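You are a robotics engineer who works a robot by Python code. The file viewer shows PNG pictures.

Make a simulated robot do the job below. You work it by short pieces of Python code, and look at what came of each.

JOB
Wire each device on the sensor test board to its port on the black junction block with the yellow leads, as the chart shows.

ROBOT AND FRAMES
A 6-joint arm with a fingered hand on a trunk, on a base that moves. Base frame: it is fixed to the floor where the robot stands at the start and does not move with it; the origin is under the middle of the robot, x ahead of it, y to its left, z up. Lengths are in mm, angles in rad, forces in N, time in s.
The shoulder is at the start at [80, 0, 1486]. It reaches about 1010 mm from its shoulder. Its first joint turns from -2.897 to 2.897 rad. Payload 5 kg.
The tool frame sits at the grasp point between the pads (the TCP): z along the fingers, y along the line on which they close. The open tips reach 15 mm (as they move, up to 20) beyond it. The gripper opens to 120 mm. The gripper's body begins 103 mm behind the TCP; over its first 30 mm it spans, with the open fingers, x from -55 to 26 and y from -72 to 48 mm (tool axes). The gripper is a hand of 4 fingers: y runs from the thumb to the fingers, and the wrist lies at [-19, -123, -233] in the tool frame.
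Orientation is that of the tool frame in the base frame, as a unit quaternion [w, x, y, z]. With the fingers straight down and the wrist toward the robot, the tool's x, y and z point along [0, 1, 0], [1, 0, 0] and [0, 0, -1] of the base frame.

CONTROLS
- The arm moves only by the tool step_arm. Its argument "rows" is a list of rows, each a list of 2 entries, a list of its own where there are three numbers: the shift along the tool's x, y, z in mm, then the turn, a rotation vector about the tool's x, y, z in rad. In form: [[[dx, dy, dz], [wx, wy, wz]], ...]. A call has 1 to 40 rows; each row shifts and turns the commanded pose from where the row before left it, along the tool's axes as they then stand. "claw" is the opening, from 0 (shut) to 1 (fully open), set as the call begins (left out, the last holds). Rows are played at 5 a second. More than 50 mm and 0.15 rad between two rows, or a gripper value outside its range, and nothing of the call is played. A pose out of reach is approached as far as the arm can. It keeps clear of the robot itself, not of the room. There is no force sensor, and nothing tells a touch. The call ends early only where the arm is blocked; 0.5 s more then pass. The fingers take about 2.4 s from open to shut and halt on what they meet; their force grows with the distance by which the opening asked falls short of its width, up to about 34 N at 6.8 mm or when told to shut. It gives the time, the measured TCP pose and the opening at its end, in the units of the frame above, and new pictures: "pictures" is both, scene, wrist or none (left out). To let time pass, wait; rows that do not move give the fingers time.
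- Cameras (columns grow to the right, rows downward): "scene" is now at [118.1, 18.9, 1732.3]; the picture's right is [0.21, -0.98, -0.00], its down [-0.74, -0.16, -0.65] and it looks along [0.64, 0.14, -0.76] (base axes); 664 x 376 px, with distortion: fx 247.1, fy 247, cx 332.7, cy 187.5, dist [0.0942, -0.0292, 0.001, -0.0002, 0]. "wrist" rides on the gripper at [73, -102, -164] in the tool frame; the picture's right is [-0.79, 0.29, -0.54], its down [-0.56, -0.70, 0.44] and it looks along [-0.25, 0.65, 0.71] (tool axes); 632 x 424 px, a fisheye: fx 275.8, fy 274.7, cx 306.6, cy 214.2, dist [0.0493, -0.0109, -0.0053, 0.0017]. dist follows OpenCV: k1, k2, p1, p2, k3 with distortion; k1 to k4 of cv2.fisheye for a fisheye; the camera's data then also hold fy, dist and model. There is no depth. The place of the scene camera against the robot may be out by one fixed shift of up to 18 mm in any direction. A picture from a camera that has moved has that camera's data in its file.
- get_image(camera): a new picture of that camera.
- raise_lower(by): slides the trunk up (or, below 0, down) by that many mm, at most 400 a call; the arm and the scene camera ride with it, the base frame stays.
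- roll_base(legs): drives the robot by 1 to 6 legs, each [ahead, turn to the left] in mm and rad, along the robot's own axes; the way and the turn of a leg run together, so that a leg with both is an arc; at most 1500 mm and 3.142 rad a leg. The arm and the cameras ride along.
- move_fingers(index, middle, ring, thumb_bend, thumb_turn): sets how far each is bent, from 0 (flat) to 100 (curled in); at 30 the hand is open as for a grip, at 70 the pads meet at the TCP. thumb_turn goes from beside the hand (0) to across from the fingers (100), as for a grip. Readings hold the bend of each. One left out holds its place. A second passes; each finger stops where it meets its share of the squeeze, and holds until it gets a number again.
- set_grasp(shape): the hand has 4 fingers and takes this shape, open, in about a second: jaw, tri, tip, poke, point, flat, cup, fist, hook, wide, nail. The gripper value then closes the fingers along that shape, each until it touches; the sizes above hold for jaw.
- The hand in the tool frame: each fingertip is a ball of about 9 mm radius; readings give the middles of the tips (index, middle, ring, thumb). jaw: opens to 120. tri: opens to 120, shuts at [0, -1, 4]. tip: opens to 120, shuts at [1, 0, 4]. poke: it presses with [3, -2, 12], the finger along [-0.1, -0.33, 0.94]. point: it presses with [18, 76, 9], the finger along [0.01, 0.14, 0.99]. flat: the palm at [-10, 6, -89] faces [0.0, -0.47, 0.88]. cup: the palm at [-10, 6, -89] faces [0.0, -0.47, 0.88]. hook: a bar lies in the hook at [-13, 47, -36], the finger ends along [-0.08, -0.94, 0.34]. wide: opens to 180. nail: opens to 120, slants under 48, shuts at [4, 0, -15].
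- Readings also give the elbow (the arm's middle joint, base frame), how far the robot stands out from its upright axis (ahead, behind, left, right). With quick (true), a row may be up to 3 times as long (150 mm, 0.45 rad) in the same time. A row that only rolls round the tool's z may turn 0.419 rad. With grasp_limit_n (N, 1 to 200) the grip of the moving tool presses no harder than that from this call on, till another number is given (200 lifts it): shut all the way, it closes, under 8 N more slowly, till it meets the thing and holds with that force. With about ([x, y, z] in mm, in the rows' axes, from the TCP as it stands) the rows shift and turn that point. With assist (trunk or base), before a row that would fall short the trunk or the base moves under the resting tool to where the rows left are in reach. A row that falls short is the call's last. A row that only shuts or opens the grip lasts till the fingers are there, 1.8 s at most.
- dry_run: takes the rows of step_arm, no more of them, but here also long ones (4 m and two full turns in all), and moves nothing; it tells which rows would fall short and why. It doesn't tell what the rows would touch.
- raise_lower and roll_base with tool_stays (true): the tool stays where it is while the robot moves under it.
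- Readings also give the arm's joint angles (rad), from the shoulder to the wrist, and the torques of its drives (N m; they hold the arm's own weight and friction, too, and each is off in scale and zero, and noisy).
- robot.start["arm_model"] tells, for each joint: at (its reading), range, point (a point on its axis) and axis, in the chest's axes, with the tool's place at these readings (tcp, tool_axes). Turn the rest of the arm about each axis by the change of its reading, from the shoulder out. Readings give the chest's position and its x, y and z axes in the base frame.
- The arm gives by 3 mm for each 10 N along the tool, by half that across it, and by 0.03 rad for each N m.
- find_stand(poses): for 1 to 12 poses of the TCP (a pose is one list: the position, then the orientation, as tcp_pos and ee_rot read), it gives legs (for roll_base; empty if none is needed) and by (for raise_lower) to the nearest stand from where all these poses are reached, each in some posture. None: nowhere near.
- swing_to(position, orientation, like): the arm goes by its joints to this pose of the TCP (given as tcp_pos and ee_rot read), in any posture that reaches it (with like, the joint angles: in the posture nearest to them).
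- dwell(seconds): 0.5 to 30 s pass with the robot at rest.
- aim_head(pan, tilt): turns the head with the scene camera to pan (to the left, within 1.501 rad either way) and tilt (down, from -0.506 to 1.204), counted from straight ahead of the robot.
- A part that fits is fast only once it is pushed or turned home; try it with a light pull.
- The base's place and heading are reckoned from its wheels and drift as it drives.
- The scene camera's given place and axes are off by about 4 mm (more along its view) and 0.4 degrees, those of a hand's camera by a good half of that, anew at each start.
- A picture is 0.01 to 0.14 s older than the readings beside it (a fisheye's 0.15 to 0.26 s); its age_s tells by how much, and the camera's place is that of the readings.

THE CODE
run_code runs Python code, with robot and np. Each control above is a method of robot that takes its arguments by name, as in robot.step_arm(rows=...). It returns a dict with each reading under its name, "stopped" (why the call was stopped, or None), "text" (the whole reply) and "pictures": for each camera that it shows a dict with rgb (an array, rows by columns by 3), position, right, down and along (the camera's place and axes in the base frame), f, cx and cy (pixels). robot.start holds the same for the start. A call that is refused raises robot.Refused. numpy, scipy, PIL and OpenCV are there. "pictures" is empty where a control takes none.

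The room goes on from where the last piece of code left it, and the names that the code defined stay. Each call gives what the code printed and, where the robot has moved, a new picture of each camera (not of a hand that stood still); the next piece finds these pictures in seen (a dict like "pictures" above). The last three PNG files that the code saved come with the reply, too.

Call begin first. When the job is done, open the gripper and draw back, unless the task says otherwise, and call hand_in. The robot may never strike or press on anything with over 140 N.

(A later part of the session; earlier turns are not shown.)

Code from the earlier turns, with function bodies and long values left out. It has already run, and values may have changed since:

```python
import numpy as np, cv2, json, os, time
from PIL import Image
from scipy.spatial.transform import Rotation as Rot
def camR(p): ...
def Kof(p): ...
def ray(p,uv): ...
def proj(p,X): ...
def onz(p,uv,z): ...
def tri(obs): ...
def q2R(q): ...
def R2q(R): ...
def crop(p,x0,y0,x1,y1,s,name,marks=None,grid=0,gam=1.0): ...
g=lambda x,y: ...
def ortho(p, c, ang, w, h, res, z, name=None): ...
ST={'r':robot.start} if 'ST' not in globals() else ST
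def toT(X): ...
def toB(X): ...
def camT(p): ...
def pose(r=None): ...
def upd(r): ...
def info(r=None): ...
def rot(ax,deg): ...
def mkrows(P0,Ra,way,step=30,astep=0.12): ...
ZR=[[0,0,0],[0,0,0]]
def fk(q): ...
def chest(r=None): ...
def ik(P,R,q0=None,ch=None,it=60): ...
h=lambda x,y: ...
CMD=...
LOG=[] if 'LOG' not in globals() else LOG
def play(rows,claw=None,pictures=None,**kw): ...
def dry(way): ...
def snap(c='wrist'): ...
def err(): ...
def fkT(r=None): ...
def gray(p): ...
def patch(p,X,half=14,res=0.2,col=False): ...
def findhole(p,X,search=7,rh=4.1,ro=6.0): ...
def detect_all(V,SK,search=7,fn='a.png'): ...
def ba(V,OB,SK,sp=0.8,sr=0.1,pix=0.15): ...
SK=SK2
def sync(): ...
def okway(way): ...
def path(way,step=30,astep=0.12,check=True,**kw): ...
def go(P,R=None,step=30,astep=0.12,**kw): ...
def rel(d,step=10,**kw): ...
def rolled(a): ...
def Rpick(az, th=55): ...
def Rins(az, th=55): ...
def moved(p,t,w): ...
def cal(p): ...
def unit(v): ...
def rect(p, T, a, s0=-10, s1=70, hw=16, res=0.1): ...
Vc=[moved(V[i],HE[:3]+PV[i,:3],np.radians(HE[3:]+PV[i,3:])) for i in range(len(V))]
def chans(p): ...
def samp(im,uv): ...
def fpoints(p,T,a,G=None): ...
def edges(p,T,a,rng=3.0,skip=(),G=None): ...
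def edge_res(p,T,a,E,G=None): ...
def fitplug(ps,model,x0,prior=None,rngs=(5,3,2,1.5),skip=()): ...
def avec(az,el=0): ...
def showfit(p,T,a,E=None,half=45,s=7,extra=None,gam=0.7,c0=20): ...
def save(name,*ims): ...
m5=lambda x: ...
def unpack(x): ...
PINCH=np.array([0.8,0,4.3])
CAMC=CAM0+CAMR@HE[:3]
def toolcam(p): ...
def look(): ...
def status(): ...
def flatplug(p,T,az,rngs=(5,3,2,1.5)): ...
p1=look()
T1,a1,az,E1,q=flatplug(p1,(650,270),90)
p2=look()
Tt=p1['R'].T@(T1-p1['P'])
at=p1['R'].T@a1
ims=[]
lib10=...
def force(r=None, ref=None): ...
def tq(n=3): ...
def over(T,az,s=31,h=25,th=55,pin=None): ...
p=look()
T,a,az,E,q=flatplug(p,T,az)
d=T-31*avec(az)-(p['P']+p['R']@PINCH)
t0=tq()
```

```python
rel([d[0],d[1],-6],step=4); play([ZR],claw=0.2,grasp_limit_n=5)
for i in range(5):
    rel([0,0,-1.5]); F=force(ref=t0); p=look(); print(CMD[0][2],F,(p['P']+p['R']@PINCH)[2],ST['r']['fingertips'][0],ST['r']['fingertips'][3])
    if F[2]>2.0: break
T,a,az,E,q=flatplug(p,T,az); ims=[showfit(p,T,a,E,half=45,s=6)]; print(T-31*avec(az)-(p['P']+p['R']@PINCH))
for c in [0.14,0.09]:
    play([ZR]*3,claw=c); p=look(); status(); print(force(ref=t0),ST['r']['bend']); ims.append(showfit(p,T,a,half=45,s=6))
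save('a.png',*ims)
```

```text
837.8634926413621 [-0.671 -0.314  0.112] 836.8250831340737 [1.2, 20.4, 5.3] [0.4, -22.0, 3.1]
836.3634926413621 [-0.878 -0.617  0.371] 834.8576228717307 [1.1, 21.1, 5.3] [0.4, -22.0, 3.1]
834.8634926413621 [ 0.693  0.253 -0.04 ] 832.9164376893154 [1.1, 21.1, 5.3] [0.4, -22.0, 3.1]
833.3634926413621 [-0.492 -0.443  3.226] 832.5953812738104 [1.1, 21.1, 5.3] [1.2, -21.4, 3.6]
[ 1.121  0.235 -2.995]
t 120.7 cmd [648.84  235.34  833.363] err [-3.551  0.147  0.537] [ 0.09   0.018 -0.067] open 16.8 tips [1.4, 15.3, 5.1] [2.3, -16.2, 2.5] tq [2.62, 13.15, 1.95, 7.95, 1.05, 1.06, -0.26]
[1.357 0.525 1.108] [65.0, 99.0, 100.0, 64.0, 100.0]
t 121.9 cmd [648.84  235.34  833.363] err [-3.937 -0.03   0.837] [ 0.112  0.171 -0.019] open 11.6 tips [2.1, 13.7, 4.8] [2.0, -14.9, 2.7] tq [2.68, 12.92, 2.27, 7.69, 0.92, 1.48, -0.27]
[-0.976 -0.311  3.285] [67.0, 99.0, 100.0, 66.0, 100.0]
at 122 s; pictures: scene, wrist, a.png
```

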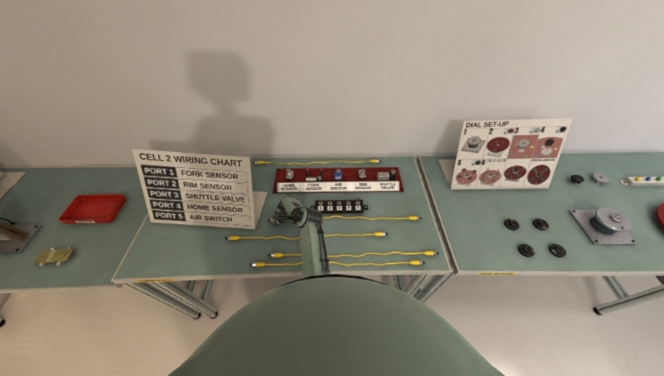

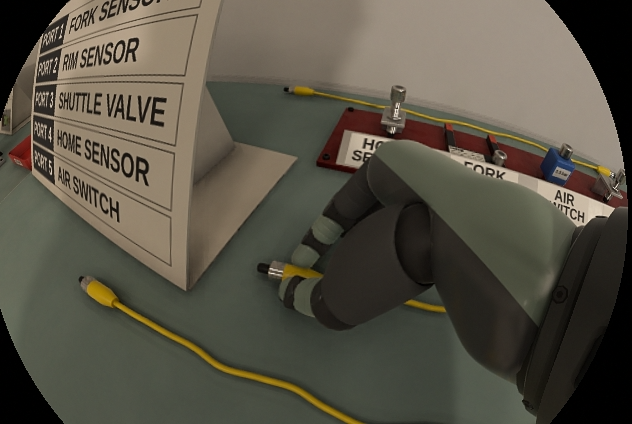

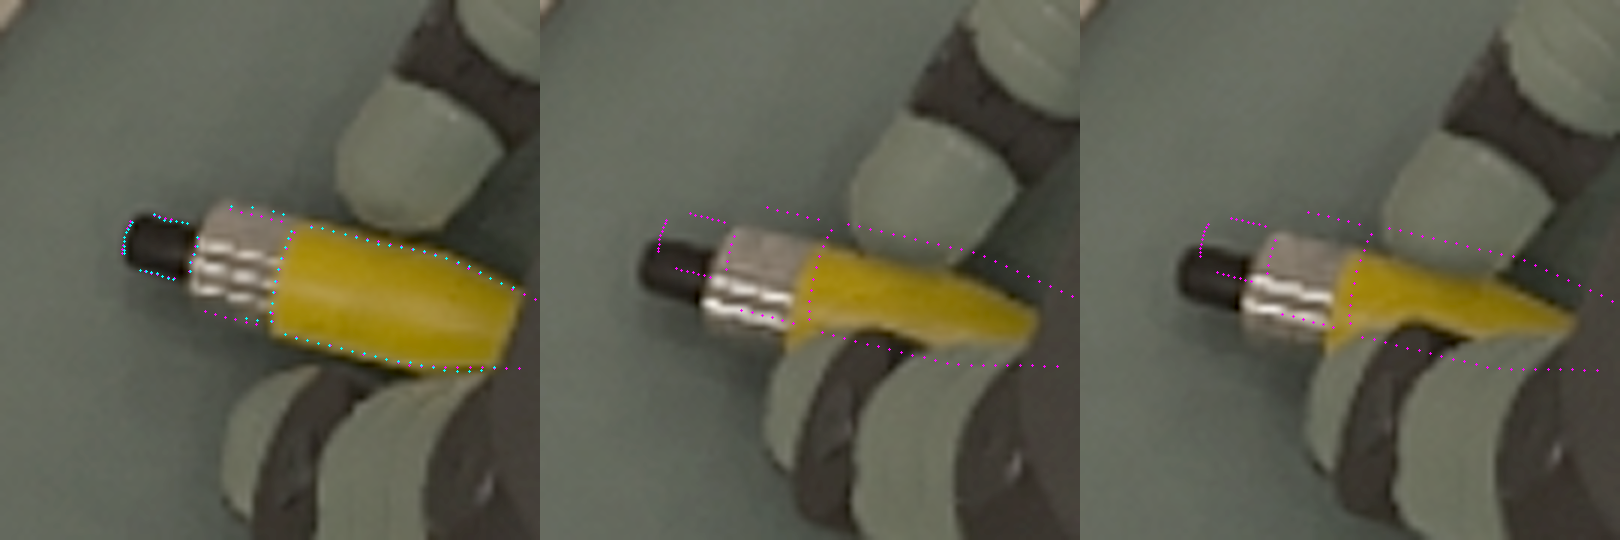

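```python
play([ZR]*3,claw=0.0); p=look(); status(); print(force(ref=t0),ST['r']['bend']); ims=[showfit(p,T,a,half=45,s=6)]
Tt=p['R'].T@(T-p['P']); at=p['R'].T@a
for dz in (6,20):
    rel([0,0,dz],step=4); p=look(); status(); ims.append(showfit(toolcam(p),Tt,at,half=45,s=6))
save('a.png',*ims)
```

```text
t 122.8 cmd [648.84  235.34  833.363] err [-3.666 -0.45   2.137] [ 0.112  0.171 -0.019] open 9.6 tips [2.1, 13.7, 4.8] [0.9, -14.8, 4.0] tq [2.68, 12.77, 2.15, 7.64, 0.87, 1.38, -0.25]
[-0.562 -0.125  3.163] [66.0, 99.0, 100.0, 67.0, 100.0]
t 123.7 cmd [648.84  235.34  839.363] err [-1.408 -0.114  1.537] [0.133 0.144 0.072] open 10.9 tips [1.8, 14.0, 5.1] [1.6, -15.6, 2.7] tq [2.8, 14.17, 2.34, 8.9, 1.63, 1.74, -0.19]
t 125.2 cmd [648.84  235.34  859.363] err [-3.117 -0.121  2.837] [0.133 0.144 0.072] open 10.9 tips [1.8, 14.0, 5.1] [1.6, -15.6, 2.7] tq [2.95, 14.28, 2.54, 9.1, 1.63, 1.64, -0.18]
at 125 s; pictures: scene, wrist, a.png
```

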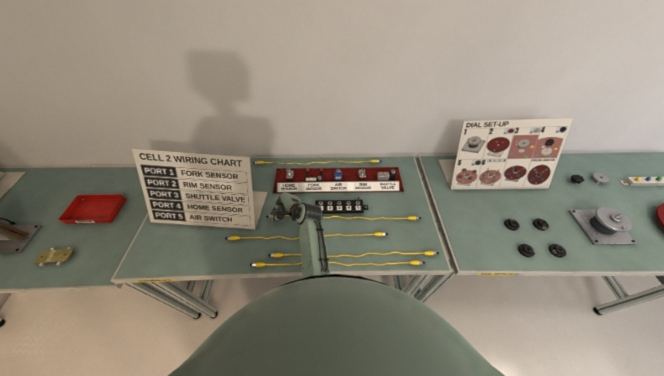

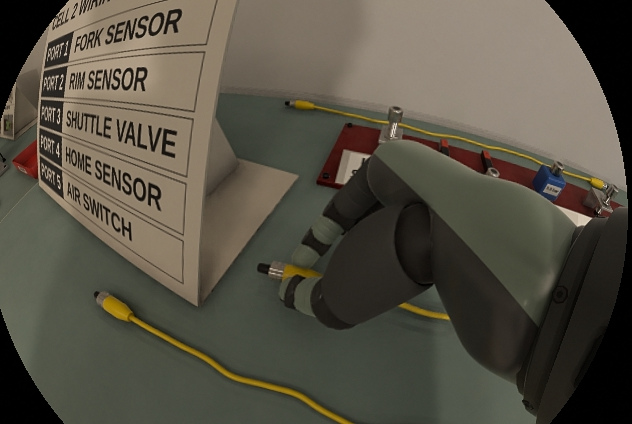

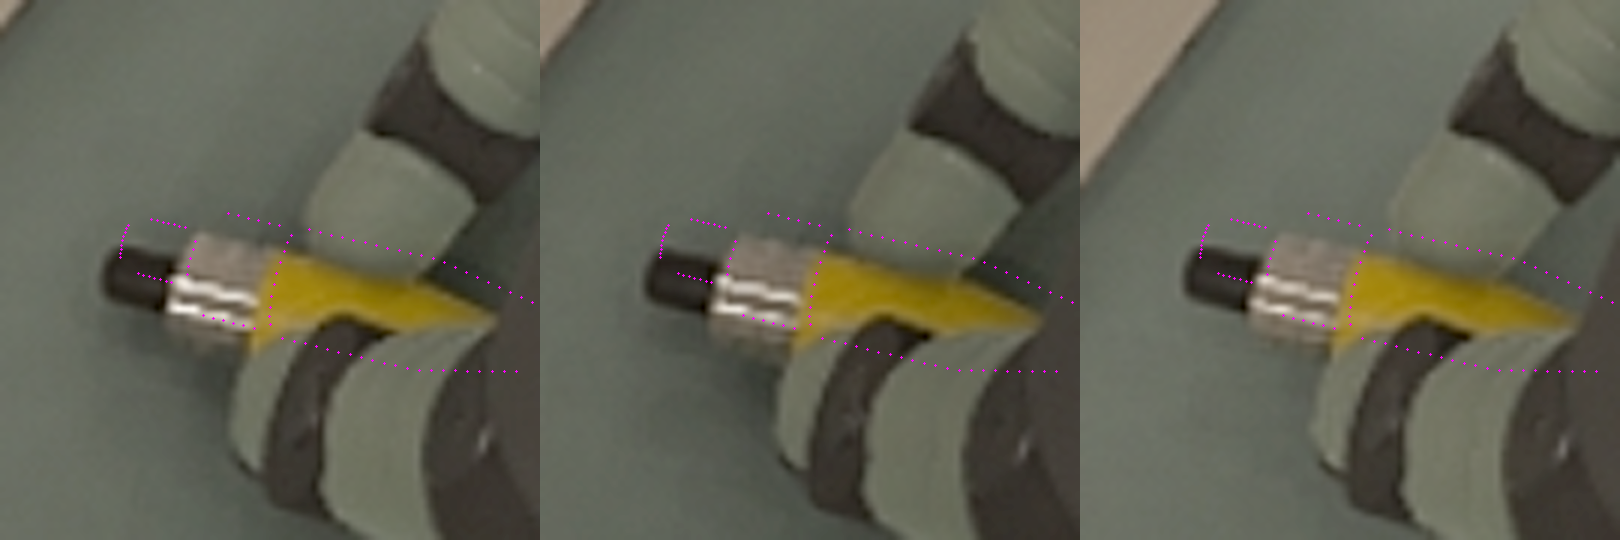

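```python
lib11 = r'''
PC=np.array([1.5,0,4.0])
def hmodel(x):
    s,w,y0,th,ps=x; t=np.radians(th); a0=np.array([np.sin(t),0,np.cos(t)]); n=np.array([-np.cos(t),0,np.sin(t)])
    a=a0*np.cos(np.radians(ps))+np.array([0,1,0])*np.sin(np.radians(ps))
    return PC+w*n+np.array([0,y0,0])+s*a, a
def inhand(p,x0,y0=-0.8,ps0=0,sy=0.2,sps=0.7,rngs=(5,3,2,1.5),skip=()):
    q=toolcam(p)
    pr=lambda x:np.array([(x[0]-x0[0])/20,(x[1]-x0[1])/5,(x[2]-y0)/sy*3,(x[3]-x0[3])/15,(x[4]-ps0)/sps*3])
    x,Es,qq=fitplug([q],hmodel,x0,prior=pr,rngs=rngs,skip=skip); return x,Es[0],qq
def showhand(p,x,E=None,**kw): return showfit(toolcam(p),*hmodel(x),E,**kw)
'''
open('lib11.py','w').write(lib11); exec(lib11)
rel([0,0,-17],step=6); ims=[]; xh=[33,2,-0.8,55,0]
for f in [5,8,12,17]:
    play([ZR]*5,claw=0.0,grasp_limit_n=f); p=look(); xh,E,q=inhand(p,xh); r=ST['r']
    print(f,xh,q,hmodel(xh)[0],r['opening'],r['fingertips'][0],r['fingertips'][3]); ims.append(showhand(p,xh,E,half=40,s=6))
    if r['opening']<7: break
save('a.png',*ims)
```

```text
5 [32.117  5.022 -0.805 53.627 -1.649] (64, 0.19) [24.371 -1.73  27.082] 10.9 [1.8, 14.0, 5.1] [1.6, -15.6, 2.7]
8 [31.926  4.124 -0.806 53.354 -0.785] (64, 0.13) [24.652 -1.243 26.362] 10.3 [1.8, 14.0, 5.1] [1.5, -14.2, 3.0]
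12 [31.927  4.176 -0.806 53.606 -0.982] (60, 0.1) [24.718 -1.353 26.303] 11.5 [1.8, 14.0, 5.1] [2.5, -14.3, 3.1]
17 [32.201  9.221 -0.802 49.679 -0.074] (42, 0.11) [20.084 -0.844 31.866] 0.2 [3.4, 7.2, 6.4] [0.1, -9.6, 3.9]
at 131 s; pictures: scene, wrist, a.png
```

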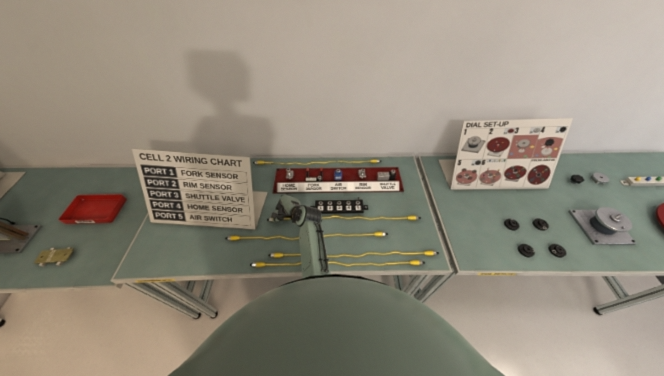

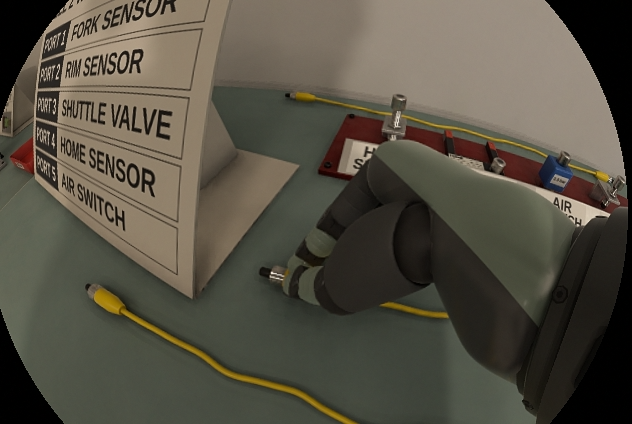

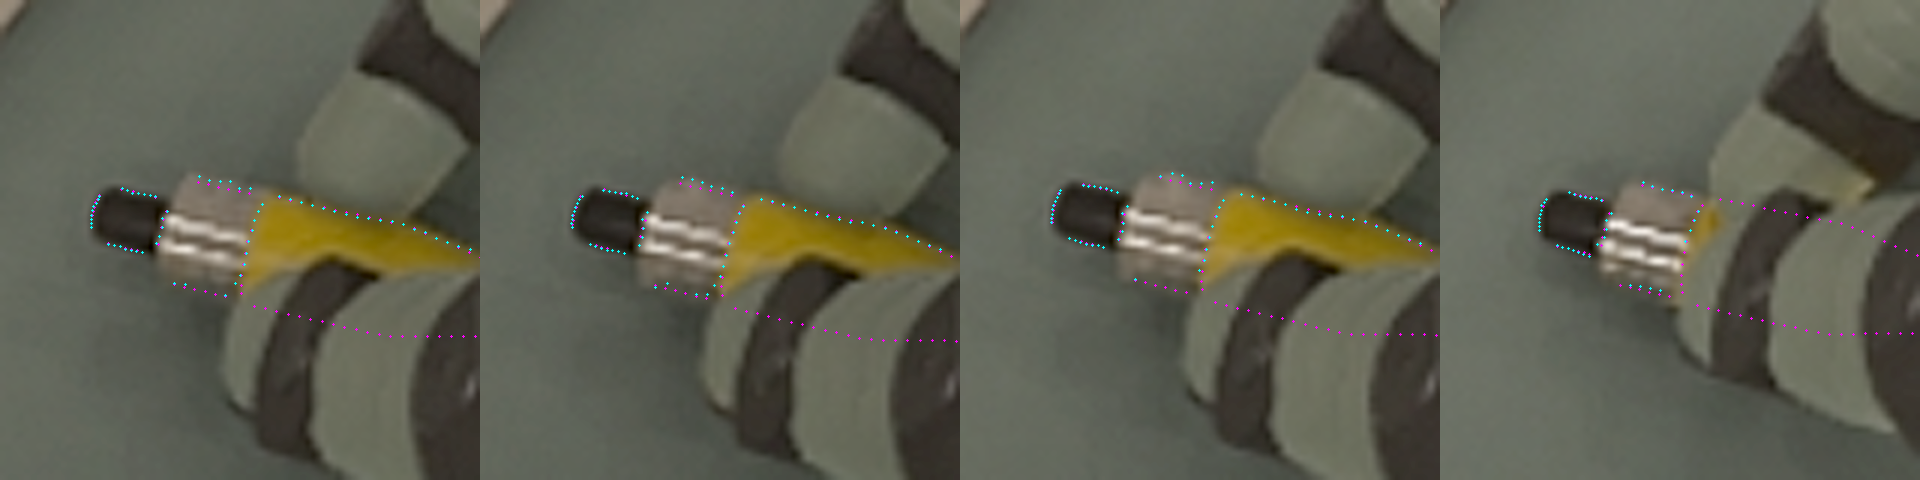

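```python
lib12 = r'''
def pinchpos(p): return p['P']+p['R']@PINCH
def pick(T,az,s=31,th=55,op=0.22,zt=None,name='a.png'):
    play([ZR],claw=op,grasp_limit_n=5)
    go(*over(T,az,s=s,h=11,th=th),step=12)
    p=look(); T,a,az,E,q=flatplug(p,T,az); d=T-s*avec(az)-pinchpos(p); print('plug',T,az,q,d)
    ims=[showfit(p,T,a,E,half=45,s=5)]
    if q[0]<35 or np.hypot(d[0],d[1])>7: save(name,*ims); raise RuntimeError('check the plug fit')
    R=Rpick(az,th); dR=R@p['R'].T
    if np.degrees(np.linalg.norm(Rot.from_matrix(dR).as_rotvec()))<1: dR=np.eye(3)
    Rn=dR@CMD[1]; G=CMD[0]+CMD[1]@PINCH+[d[0],d[1],838.5-pinchpos(p)[2]]
    go(G-Rn@PINCH,Rn,step=4,check=False); t0=tq(3)
    for i in range(7):
        rel([0,0,-1.5]); F=force(ref=t0)
        if F[2]>1.6:
            F=force(r={**ST['r'],'joint torques':tq(2)},ref=t0)
            if F[2]>1.6: break
    p=look(); print('touch',i,F,pinchpos(p))
    play([ZR]*2,claw=0.14); play([ZR]*5,claw=0.0)
    rel([0,0,8],step=3); play([ZR]*3,claw=0.0,grasp_limit_n=8); p=look()
    xh,E,q=inhand(p,[s+1,4,-0.8,th-1,0]); r=ST['r']; print('in hand',xh,q,hmodel(xh)[0],r['opening'],r['fingertips'][0],r['fingertips'][3])
    ims.append(showhand(p,xh,E,half=45,s=5)); save(name,*ims)
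    return xh
'''
open('lib12.py','w').write(lib12); exec(lib12)
play([ZR],claw=0.25); rel([0,0,6]); p=look(); T,a,az,E,q=flatplug(p,T,az,rngs=(7,5,3,2,1.5)); print(T,az,q)
xh=pick(T,az)
```

```text
[646.638 273.543 829.6  ] 93.15148633827587 (73, 0.1)
plug [646.267 273.743 829.6  ] 92.96073946786586 (64, 0.1) [  1.74   -0.55  -16.429]
touch 3 [-0.821  0.373  2.187] [647.853 241.356 833.2  ]
in hand [33.841 13.05  -0.805 52.219 -0.04 ] (47, 0.18) [20.251 -0.828 35.046] 0.0 [3.2, 5.9, 5.7] [-0.2, -9.7, 3.3]
at 145 s; pictures: scene, wrist, a.png
```

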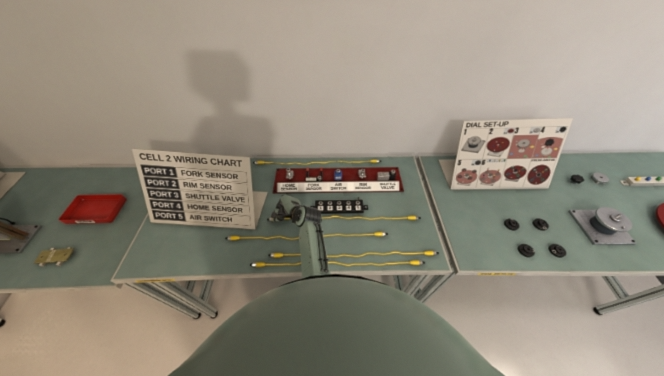

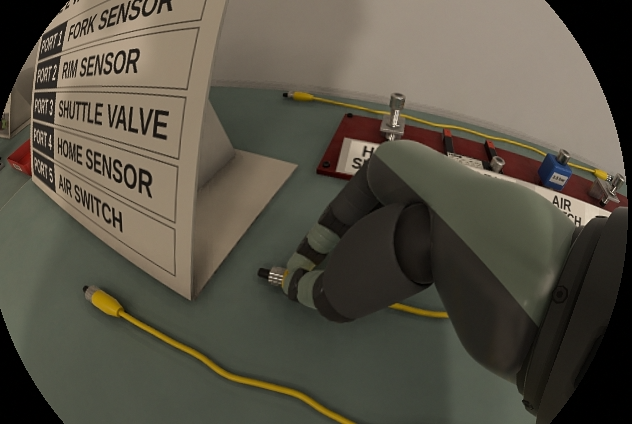

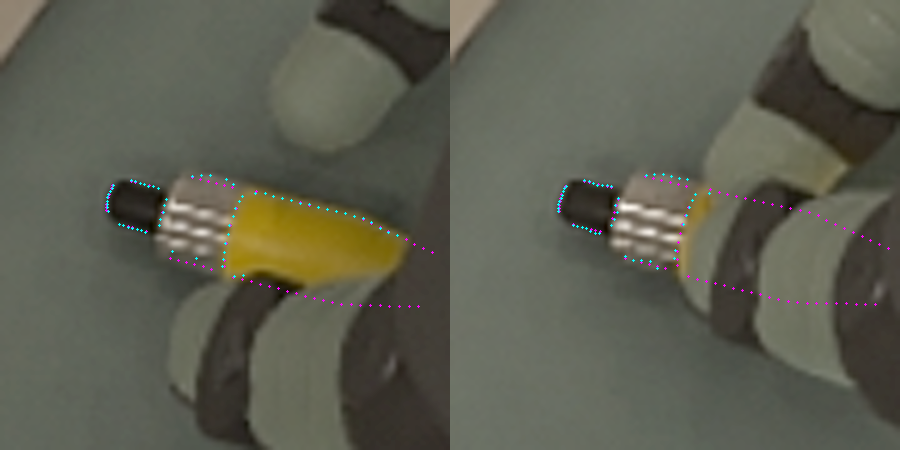

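```python
for P,R,r in LOG[-10:]: print(r['time_s'],P,toT(r['tcp_pos'])-P,r['opening'],r['fingertips'][0],r['fingertips'][3],r['bend'],r['joint torques'])
print(LOG[-1][2]['text'])
```

```text
134.5 [648.514 239.473 847.363] [-2.963  1.037  1.837] 24.5 [0.7, 22.0, 4.6] [-0.2, -24.4, 4.0] [60.0, 93.0, 95.0, 62.0, 100.0] [2.39, 14.49, 2.02, 8.74, 1.47, 1.93, -0.15]
135.1 [650.254 238.922 839.835] [-1.73   1.552  0.565] 24.6 [0.7, 22.0, 4.6] [-0.2, -24.4, 4.0] [60.0, 93.0, 95.0, 62.0, 100.0] [2.51, 13.82, 2.11, 8.93, 1.52, 1.76, -0.24]
137.2 [650.254 238.922 838.335] [-2.129  1.913  1.065] 24.6 [0.7, 22.0, 4.6] [-0.2, -24.4, 4.0] [60.0, 93.0, 95.0, 62.0, 100.0] [2.78, 14.6, 2.38, 8.61, 1.57, 1.83, -0.17]
137.8 [650.254 238.922 836.835] [-2.077  0.614  0.865] 24.6 [0.7, 22.0, 4.6] [-0.2, -24.4, 4.0] [60.0, 93.0, 95.0, 62.0, 100.0] [2.42, 14.67, 2.28, 8.71, 1.43, 1.78, -0.15]
138.3 [650.254 238.922 835.335] [-3.001  0.423  1.765] 24.6 [0.7, 22.0, 4.6] [-0.2, -24.4, 4.0] [60.0, 93.0, 95.0, 62.0, 100.0] [3.0, 14.65, 2.32, 8.83, 1.57, 1.83, -0.15]
139.0 [650.254 238.922 833.835] [-1.533 -1.081  2.865] 25.1 [0.7, 22.0, 4.6] [1.6, -24.3, 3.8] [60.0, 93.0, 95.0, 62.0, 100.0] [2.75, 13.7, 2.07, 8.13, 0.89, 1.38, -0.2]
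141.1 [650.254 238.922 833.835] [-1.369 -0.928  2.365] 16.1 [1.7, 14.6, 3.8] [1.1, -17.0, 3.0] [66.0, 97.0, 99.0, 65.0, 100.0] [2.63, 13.48, 2.31, 8.59, 1.33, 1.43, -0.19]
142.2 [650.254 238.922 833.835] [-1.463 -0.894  2.565] 13.2 [1.9, 14.3, 3.9] [0.9, -14.7, 3.7] [67.0, 97.0, 99.0, 66.0, 100.0] [2.94, 13.36, 2.25, 8.22, 1.19, 1.31, -0.21]
143.3 [650.254 238.922 841.835] [-3.544 -1.615  0.965] 11.0 [2.3, 10.8, 4.1] [0.5, -12.2, 2.2] [69.0, 97.0, 99.0, 66.0, 100.0] [2.96, 14.27, 2.45, 8.58, 1.54, 1.65, -0.19]
144.5 [650.254 238.922 841.835] [-2.662 -2.689  0.865] 0.0 [3.2, 5.9, 5.7] [-0.2, -9.7, 3.3] [70.0, 97.0, 99.0, 71.0, 100.0] [2.62, 12.65, 2.31, 8.26, 1.09, 1.22, -0.23]
time_s: 144.5
tcp_pos: [794.1, 299.6, 842.7]
ee_rot: [-0.253, 0.522, 0.797, 0.166]
opening: 0.0
shape: tip
bend: [70.0, 97.0, 99.0, 71.0, 100.0]
fingertips: [[3.2, 5.9, 5.7], [-10.6, -4.6, -63.0], [-32.2, -8.4, -73.7], [-0.2, -9.7, 3.3]]
joint angles: [-0.178, 0.223, 0.0, 1.239, 0.588, -0.77, 0.049]
joint torques: [2.62, 12.65, 2.31, 8.26, 1.09, 1.22, -0.23]
elbow: [454.1, -53.3, 1096.4]
joints allow a turn about the tool's z of: [1.92, -1.047]
trunk travel left (down, up): [-765.0, 75.0]
robot x, y, heading: [272.7, -145.6, 0.353]
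stands out: [704.0, 296.0, 338.0, 338.0]
chest position: [268.1, -146.7, 1486.7]
chest axes: [[0.9384, 0.3455, 0.0001], [-0.3455, 0.9384, 0.0001], [-0.0001, -0.0001, 1.0]]
head pan, tilt: [0.0, 0.901]
at 145 s; pictures: none, as the robot has not moved
```

```python
lib12 = r'''
def pinchpos(p): return p['P']+p['R']@PINCH
def brief(): 
    r=ST['r']; return 'open %s idx %s thumb %s'%(r['opening'],r['fingertips'][0],r['fingertips'][3])
def pick(T,az,s=31,th=55,op=0.22,Fz=6.5,name='a.png'):
    play([ZR],claw=op,grasp_limit_n=5)
    go(*over(T,az,s=s,h=11,th=th),step=12)
    p=look(); T,a,az,E,q=flatplug(p,T,az); d=T-s*avec(az)-pinchpos(p); print('plug',T,az,q,d)
    ims=[showfit(p,T,a,E,half=40,s=5)]
    if q[0]<35 or np.hypot(d[0],d[1])>7: save(name,*ims); raise RuntimeError('check the plug fit')
    R=Rpick(az,th); dR=R@p['R'].T
    if np.degrees(np.linalg.norm(Rot.from_matrix(dR).as_rotvec()))<1: dR=np.eye(3)
    Rn=dR@CMD[1]; G=CMD[0]+CMD[1]@PINCH+[d[0],d[1],838.5-pinchpos(p)[2]]
    go(G-Rn@PINCH,Rn,step=4,check=False); t0=tq(3)
    for i in range(9):
        rel([0,0,-1.5]); F=force(ref=t0)
        if i==2: play([ZR],claw=0.18)
        if F[2]>Fz-0.7: break
    p=look(); print('touch',i,F,pinchpos(p),brief()); ims.append(showfit(p,T,a,half=40,s=5))
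    play([ZR]*2,claw=0.13); play([ZR]*5,claw=0.0)
    p=look(); xh,E,q=inhand(p,[s+1,4,-0.8,th-1,0]); print('shut',xh,q,force(ref=t0),brief()); ims.append(showhand(p,xh,E,half=40,s=5))
    rel([0,0,12],step=2); p=look()
    xh,E,q=inhand(p,xh); print('in hand',xh,q,hmodel(xh)[0],brief())
    ims.append(showhand(p,xh,E,half=40,s=5)); save(name,*ims)
    return xh
'''
open('lib12.py','w').write(lib12); exec(lib12)
play([ZR],claw=0.25); rel([0,0,6]); p=look(); T,a,az,E,q=flatplug(p,T,az,rngs=(7,5,3,2,1.5)); print(T,az,q)
xh=pick(T,az)
```

```text
[646.756 273.25  829.6  ] 93.67946774359368 (81, 0.1)
plug [646.445 273.481 829.6  ] 93.69459484778415 (65, 0.09) [  0.182   1.221 -14.755]
touch 7 [-1.276 -0.327  7.978] [645.997 241.487 833.201] open 21.9 idx [1.4, 20.3, 5.2] thumb [1.1, -20.0, 3.7]
shut [32.597  7.157 -0.802 55.551  0.057] (63, 0.11) [-5.459 -2.74   9.004] open 17.8 idx [2.0, 12.2, 3.1] thumb [1.6, -17.7, 3.6]
in hand [31.064 10.392 -0.806 52.851 -1.501] (55, 0.11) [19.975 -1.619 31.036] open 3.3 idx [1.2, 12.8, 5.0] thumb [0.3, -12.1, 3.2]
at 159 s; pictures: scene, wrist, a.png
```

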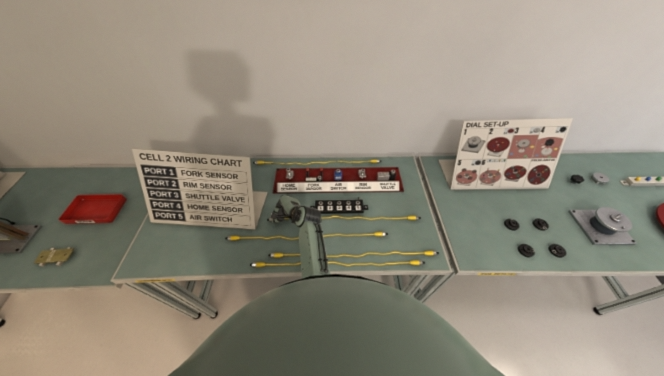

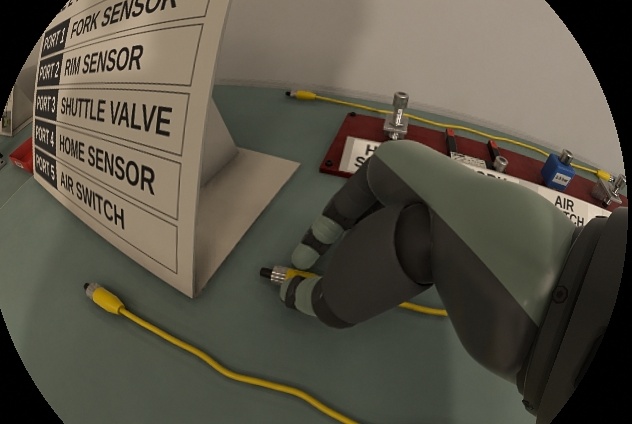

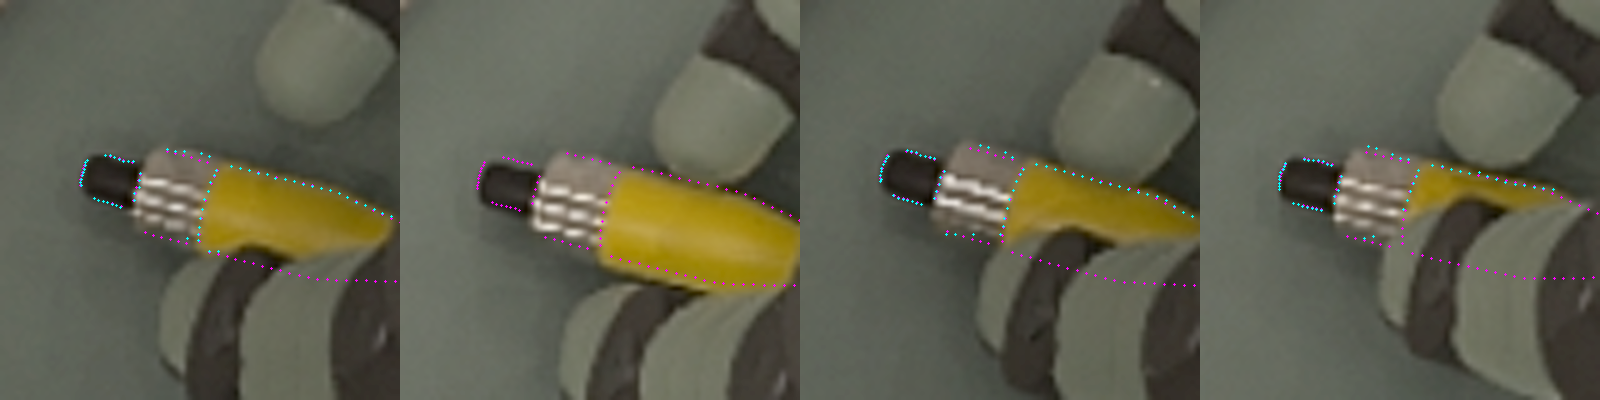

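```python
play([ZR],claw=0.25); rel([0,-5,40],step=15)
r=upd(robot.set_grasp(shape='nail')); play([ZR],claw=0.21,grasp_limit_n=5)
PINCH=np.array([3.3,0,-16.]); PC=np.array([4,0,-16.]); th=72
go(*over(T,az,s=31,h=12,th=th),step=12)
p=look(); T,a,az,E,q=flatplug(p,T,az); d=T-31*avec(az)-pinchpos(p); print('plug',T,az,q,d,brief())
ims=[showfit(p,T,a,E,half=60,s=5)]
rel([d[0],d[1],-3]); t0=tq(3)
for i in range(10):
    rel([0,0,-1.5]); F=force(ref=t0); p=look(); print(pinchpos(p),F,brief())
    if F[2]>1.6: break
ims.append(showfit(p,T,a,half=60,s=5)); save('a.png',*ims)
```

```text
plug [641.426 274.257 829.6  ] 95.74960010293053 (74, 0.12) [ -2.015   1.195 -15.982] open 26.1 idx [4.0, 21.4, -14.2] thumb [2.8, -23.5, -18.1]
[644.186 242.347 841.976] [-0.926 -1.064  0.94 ] open 26.1 idx [4.0, 21.4, -14.2] thumb [2.8, -23.5, -18.1]
[645.11  243.937 840.738] [-1.215 -1.126  1.301] open 26.1 idx [4.0, 21.4, -14.2] thumb [2.8, -23.5, -18.1]
[645.35  243.617 838.983] [-0.91  -0.904  0.916] open 26.1 idx [4.0, 21.4, -14.2] thumb [2.8, -23.5, -18.1]
[644.381 242.184 837.579] [-0.561 -0.386  0.579] open 26.1 idx [4.0, 21.4, -14.2] thumb [2.8, -23.5, -18.1]
[642.717 242.58  836.337] [-0.585 -0.6    1.042] open 26.1 idx [4.0, 21.4, -14.2] thumb [2.8, -23.5, -18.1]
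[645.342 242.972 835.044] [-0.792 -0.519  1.049] open 26.1 idx [4.0, 21.4, -14.2] thumb [2.8, -23.5, -18.1]
[643.966 244.147 832.633] [-0.032  0.008 -0.028] open 26.1 idx [4.0, 21.4, -14.2] thumb [2.8, -23.5, -18.1]
[643.608 242.861 831.601] [-0.959 -0.567  1.285] open 26.1 idx [4.0, 21.4, -14.2] thumb [2.8, -23.5, -18.1]
[643.619 242.507 830.693] [ 1.342  0.382 -1.358] open 26.1 idx [4.0, 21.4, -14.2] thumb [2.8, -23.5, -18.1]
[644.278 242.49  830.104] [-0.895 -0.414  3.554] open 26.2 idx [4.0, 21.4, -14.2] thumb [2.8, -23.5, -18.1]
at 173 s; pictures: scene, wrist, a.png
```

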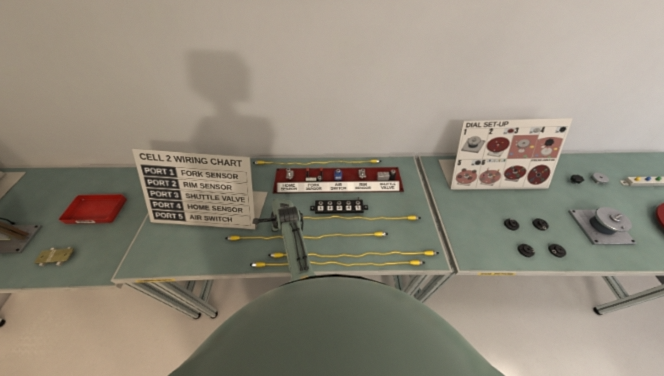

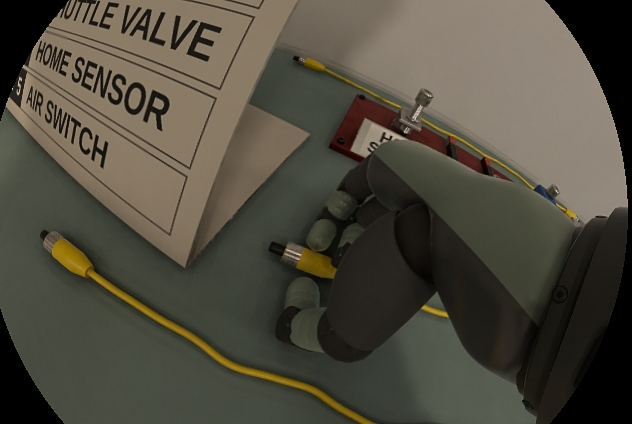

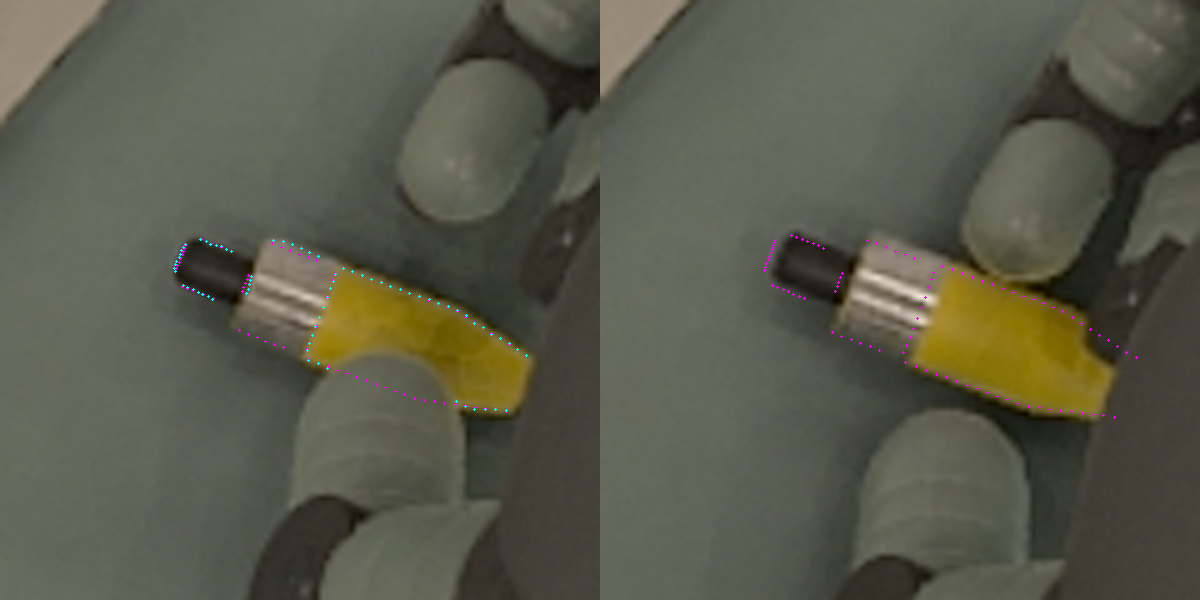

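```python
rel([0,0,0.7])
play([ZR]*8,claw=0.0,grasp_limit_n=5); p=look(); xh,E,q=inhand(p,[31,0,-0.8,th,0]); print('shut',xh,q,force(ref=t0),brief(),ST['r']['bend']); ims=[showhand(p,xh,E,half=45,s=6)]
for dz in (8,8):
    rel([0,0,dz],step=8); p=look(); xh,E,q=inhand(p,xh); print('lift',xh,q,hmodel(xh)[0],brief()); ims.append(showhand(p,xh,E,half=45,s=6))
save('a.png',*ims)
```

```text
shut [30.154  5.414 -0.802 75.744 -8.632] (62, 0.23) [0.21  0.214 2.106] open 9.4 idx [6.0, 12.6, -14.8] thumb [3.4, -17.5, -16.4] [74.0, 99.0, 100.0, 48.0, 100.0]
lift [29.968  5.921 -0.801 76.207 -9.312] (65, 0.23) [31.308 -5.65  -3.199] open 8.3 idx [5.1, 12.0, -14.2] thumb [2.8, -17.3, -15.8]
lift [29.801  7.133 -0.797 76.882 -8.45 ] (60, 0.17) [31.089 -5.176 -2.363] open 8.3 idx [5.1, 12.0, -14.2] thumb [2.8, -17.3, -15.8]
at 177 s; pictures: scene, wrist, a.png
```

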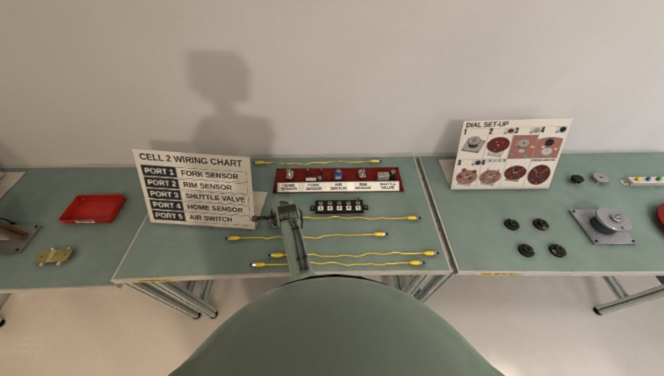

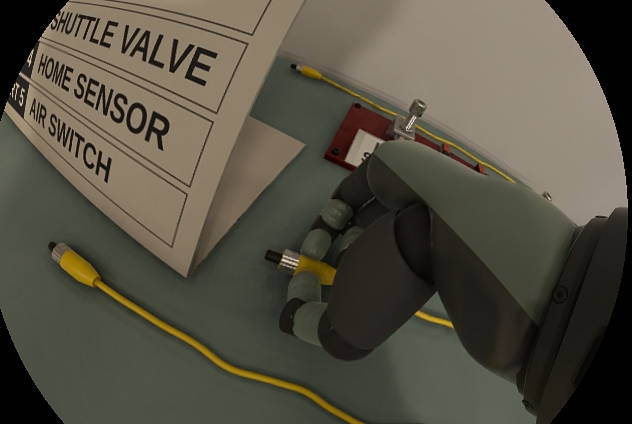

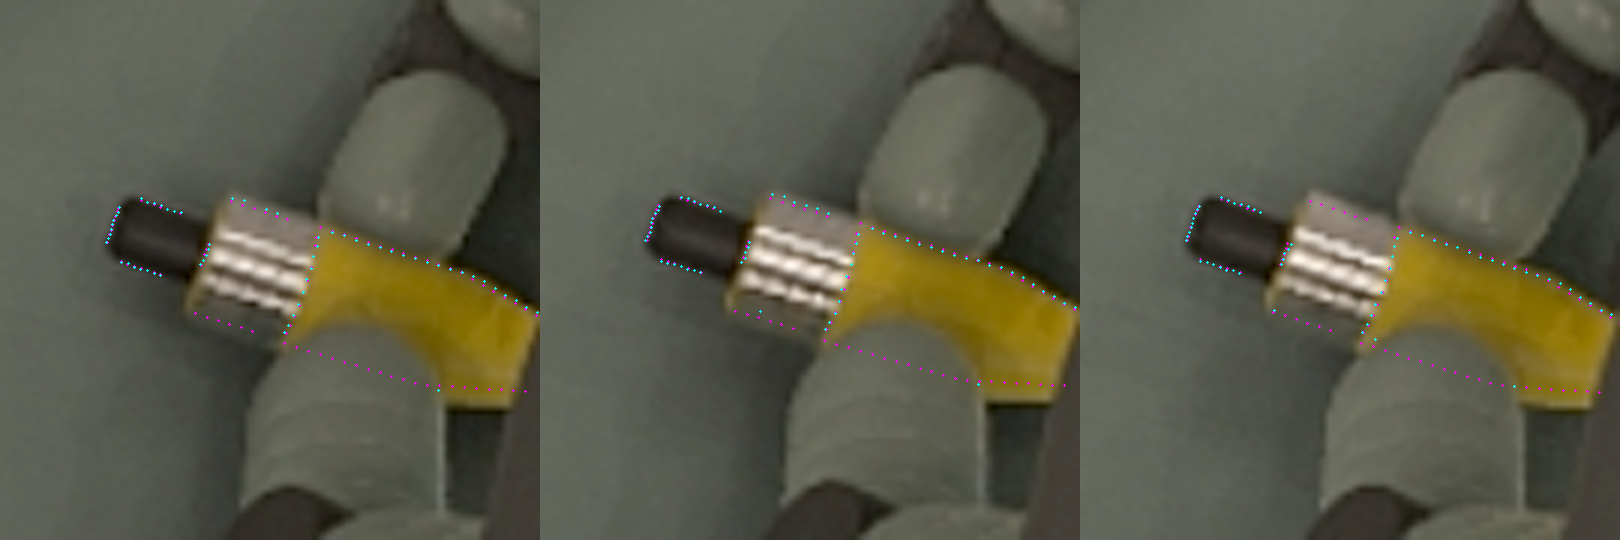

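```python
rel([0,0,-9],step=5); ims=[]
xh=[30,1,-2.5,75,-7]
for f in [5,8,12,16]:
    play([ZR]*5,claw=0.0,grasp_limit_n=f); p=look(); xh,E,q=inhand(p,xh,y0=-2.5,sy=3,ps0=-6,sps=12); r=ST['r']
    print(f,xh,q,hmodel(xh)[0],brief()); ims.append(showhand(p,xh,E,half=40,s=6))
    if r['opening']<4: break
save('a.png',*ims)
```

```text
5 [30.154  0.655 -4.863 72.119 -5.101] (66, 0.17) [32.382 -7.544 -6.155] open 8.3 idx [5.1, 12.0, -14.2] thumb [2.8, -17.3, -15.8]
8 [30.392  0.17  -5.008 72.03  -4.06 ] (69, 0.18) [32.784 -7.16  -6.485] open 8.3 idx [5.1, 12.0, -14.2] thumb [2.8, -17.3, -15.8]
12 [30.511 -0.346 -4.855 72.201 -4.424] (66, 0.19) [33.069 -7.208 -7.031] open 8.2 idx [6.2, 12.0, -13.5] thumb [3.6, -17.3, -15.8]
16 [30.469  0.746 -4.413 72.426 -4.538] (71, 0.2) [32.73  -6.823 -6.118] open 6.9 idx [5.1, 10.8, -14.2] thumb [2.8, -17.6, -15.5]
at 182 s; pictures: scene, wrist, a.png
```

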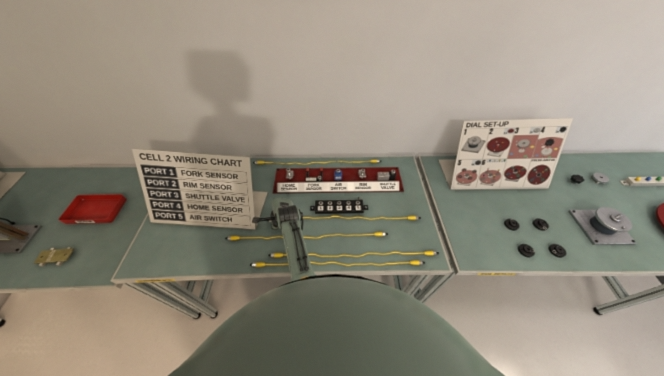

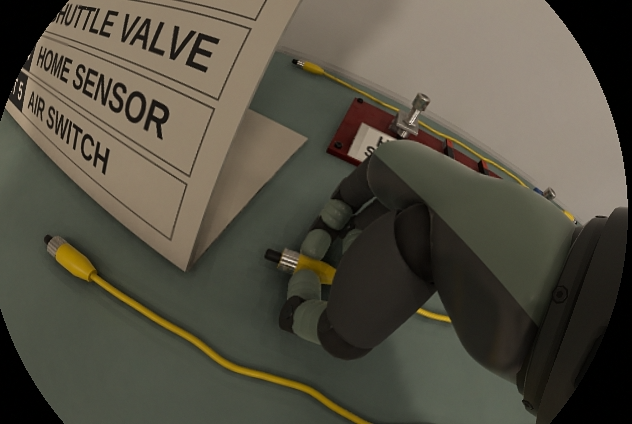

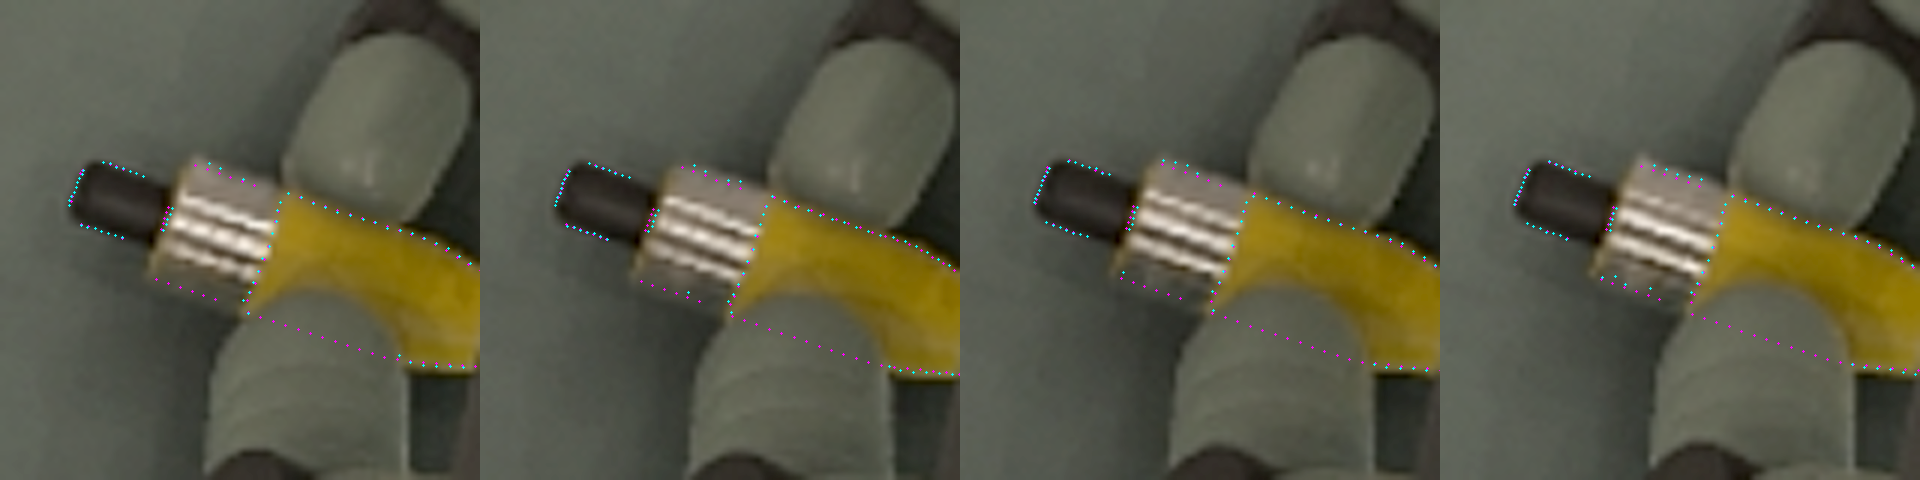

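```python
play([ZR]*2,claw=0.0,grasp_limit_n=12)
print('strip top R',tri([(Vc[2],h(569,622)),(Vc[3],h(439,575)),(Vc[5],(300,257)),(Vc[4],(282,131))]))
print('strip bottom R',tri([(Vc[2],h(541,670)),(Vc[3],h(424,643)),(Vc[5],(285,280)),(Vc[4],(265,162))]))
print('strip top L',tri([(Vc[0],h(91,206)),(Vc[1],h(118,137)),(Vc[9],(104,259)),(Vc[10],(803-632,226)),(Vc[7],(115,530-424))]))
print('board corner R',tri([(Vc[3],h(459,651)),(Vc[5],(296,290)),(Vc[4],(275,176))]))
print('board back R',tri([(Vc[2],h(624,503)),(Vc[3],h(479,428)),(Vc[4],(312,114))]))
print('ear R',tri([(Vc[0],h(424,664)),(Vc[2],h(210,683)),(Vc[3],h(108,749)),(Vc[4],(90,124)),(Vc[12],(175,269))]))
print('ear L',tri([(Vc[0],h(115,463)),(Vc[1],h(136,439)),(Vc[8],(746-632,779-424)),(Vc[11],(86,599-424))]))
print('label3',tri([(Vc[0],h(246,584)),(Vc[1],h(316,594)),(Vc[6],(663-632,297)),(Vc[12],(135,149)),(Vc[11],(177,707-424))]))
for az_ in [0,30,45,60,75,90,120]:
    R=Rins(az_,72); P=SK['air']+[0,0,22]-R@PINCH; q,e,pts=ik(P,R); print(az_,q,round(e,3),'elbow',pts[3],'wrist',pts[5],'cam',P+R@CAMC)
```

```text
strip top R (array([ 833.423, -303.012,  854.938]), [0.25, 0.73, 0.26, 0.94])
strip bottom R (array([ 802.711, -306.517,  829.049]), [3.15, 3.1, 1.36, 1.11])
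strip top L (array([818.027, 248.897, 856.035]), [2.05, 2.4, 2.59, 3.15, 7.63])
board corner R (array([ 798.137, -327.211,  825.904]), [1.03, 0.57, 1.25])
board back R (array([ 948.501, -322.647,  829.599]), [0.63, 0.83, 0.19])
ear R (array([ 707.996, -145.732,  828.708]), [0.05, 0.08, 0.11, 0.3, 0.31])
ear L (array([702.55 ,  88.831, 828.738]), [0.33, 0.15, 0.49, 0.26])
label3 (array([691.339, -28.41 , 844.378]), [0.68, 0.17, 0.6, 1.59, 0.72])
0 [-0.123  1.13   0.     0.036 -0.485 -1.839  1.246] 0.97 elbow [ 430.833   42.239 1279.321] wrist [ 755.188   81.705 1178.188] cam [1028.651   76.086  893.304]
30 [-0.213  1.068  0.     0.057 -0.813 -1.869  0.966] 0.923 elbow [ 412.574   70.67  1258.005] wrist [ 727.819  138.108 1143.709] cam [956.66  143.873 893.304]
45 [-0.247  1.011  0.     0.114 -1.04  -1.712  0.777] 0.785 elbow [ 396.721   78.636 1238.82 ] wrist [ 709.443  156.766 1124.405] cam [910.035 161.563 893.304]
60 [-0.266  0.951  0.     0.17  -1.252 -1.436  0.661] 0.567 elbow [ 380.232   80.503 1219.56 ] wrist [ 690.943  164.343 1103.718] cam [860.42  166.583 893.304]
75 [-0.273  0.796  0.     0.435 -1.317 -1.267  0.472] 0.402 elbow [ 426.392   95.655 1290.073] wrist [ 684.52   167.281 1077.393] cam [811.196 158.59  893.304]
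90 [-0.258  0.757  0.     0.435 -1.451 -0.996  0.485] 0.249 elbow [ 420.164   88.627 1276.287] wrist [ 671.134  154.366 1053.385] cam [765.718 138.13  893.304]
120 [-0.151  0.822  0.     0.13  -2.135 -0.583  0.985] 0.048 elbow [ 366.891   41.782 1196.839] wrist [ 650.239   83.554 1009.863] cam [697.931  66.138 893.304]
at 183 s; pictures: scene, wrist
```

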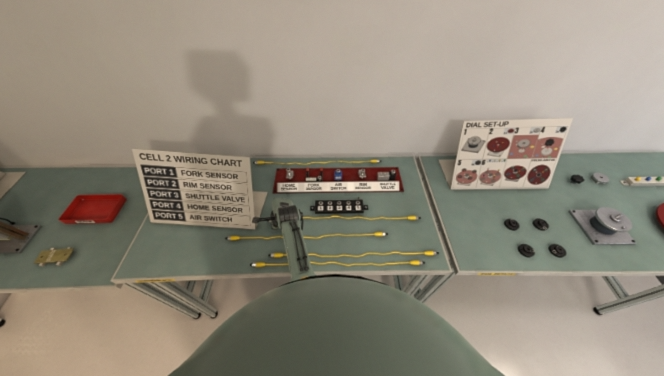

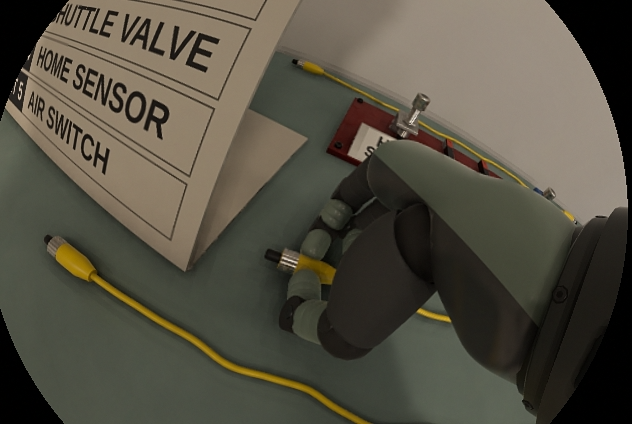

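```python
lib13 = r'''
def chat(x,y,z,hd=0): return np.array([x,y,z],float),rot('z',hd)
def iks(P,R,ch,seeds=None):
    out=[]
    az=np.arctan2(P[1]-ch[0][1],P[0]-ch[0][0])
    for q5 in (-2,-0.8,0.8,2):
        for q6 in (-1.2,1.2):
            for q7 in (-2.2,0,2.2):
                q,e,pts=ik(P,R,[-az,0.5,0,1.2,q5,q6,q7],ch,it=40)
                if e<2e-3 and not any(np.abs(q-o[0]).max()<0.1 for o in out): out.append((q,pts))
    return out
'''
open('lib13.py','w').write(lib13); exec(lib13)
for ch in [chat(0,0,1486),chat(80,0,1450),chat(80,150,1450),chat(80,-250,1450)]:
    print('chest',ch[0])
    for nm,G,az_ in [('Ar',(656,-341,830),-89),('Br',(577,-191,830),-88),('Dr',(465,-310,830),-90)]:
        R=Rpick(az_,72)
        for q,pts in iks(np.array(G)-R@PINCH,R,ch): print('  ',nm,q.round(2),'elbow',pts[3].round())
```

```text
chest [   0.    0. 1486.]
   Dr [ 0.41  0.52  0.    0.8  -0.5  -1.82  2.84] elbow [ 295.  -94. 1151.]
   Dr [ 0.41  0.52  0.    0.8   2.64  1.82 -0.31] elbow [ 295.  -94. 1151.]
chest [  80.    0. 1450.]
chest [  80.  150. 1450.]
   Br [ 0.43  0.62  0.    0.73 -0.53 -1.82  2.77] elbow [ 403.   38. 1141.]
   Br [ 0.43  0.62  0.    0.73  2.61  1.82 -0.37] elbow [ 404.   37. 1142.]
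   Dr [ 0.71  0.52  0.    0.91 -0.63 -1.75  2.52] elbow [ 338.   -4. 1116.]
   Dr [ 0.71  0.52  0.    0.91  2.51  1.75 -0.62] elbow [ 338.   -4. 1116.]
chest [  80. -250. 1450.]
at 183 s; pictures: none, as the robot has not moved
```

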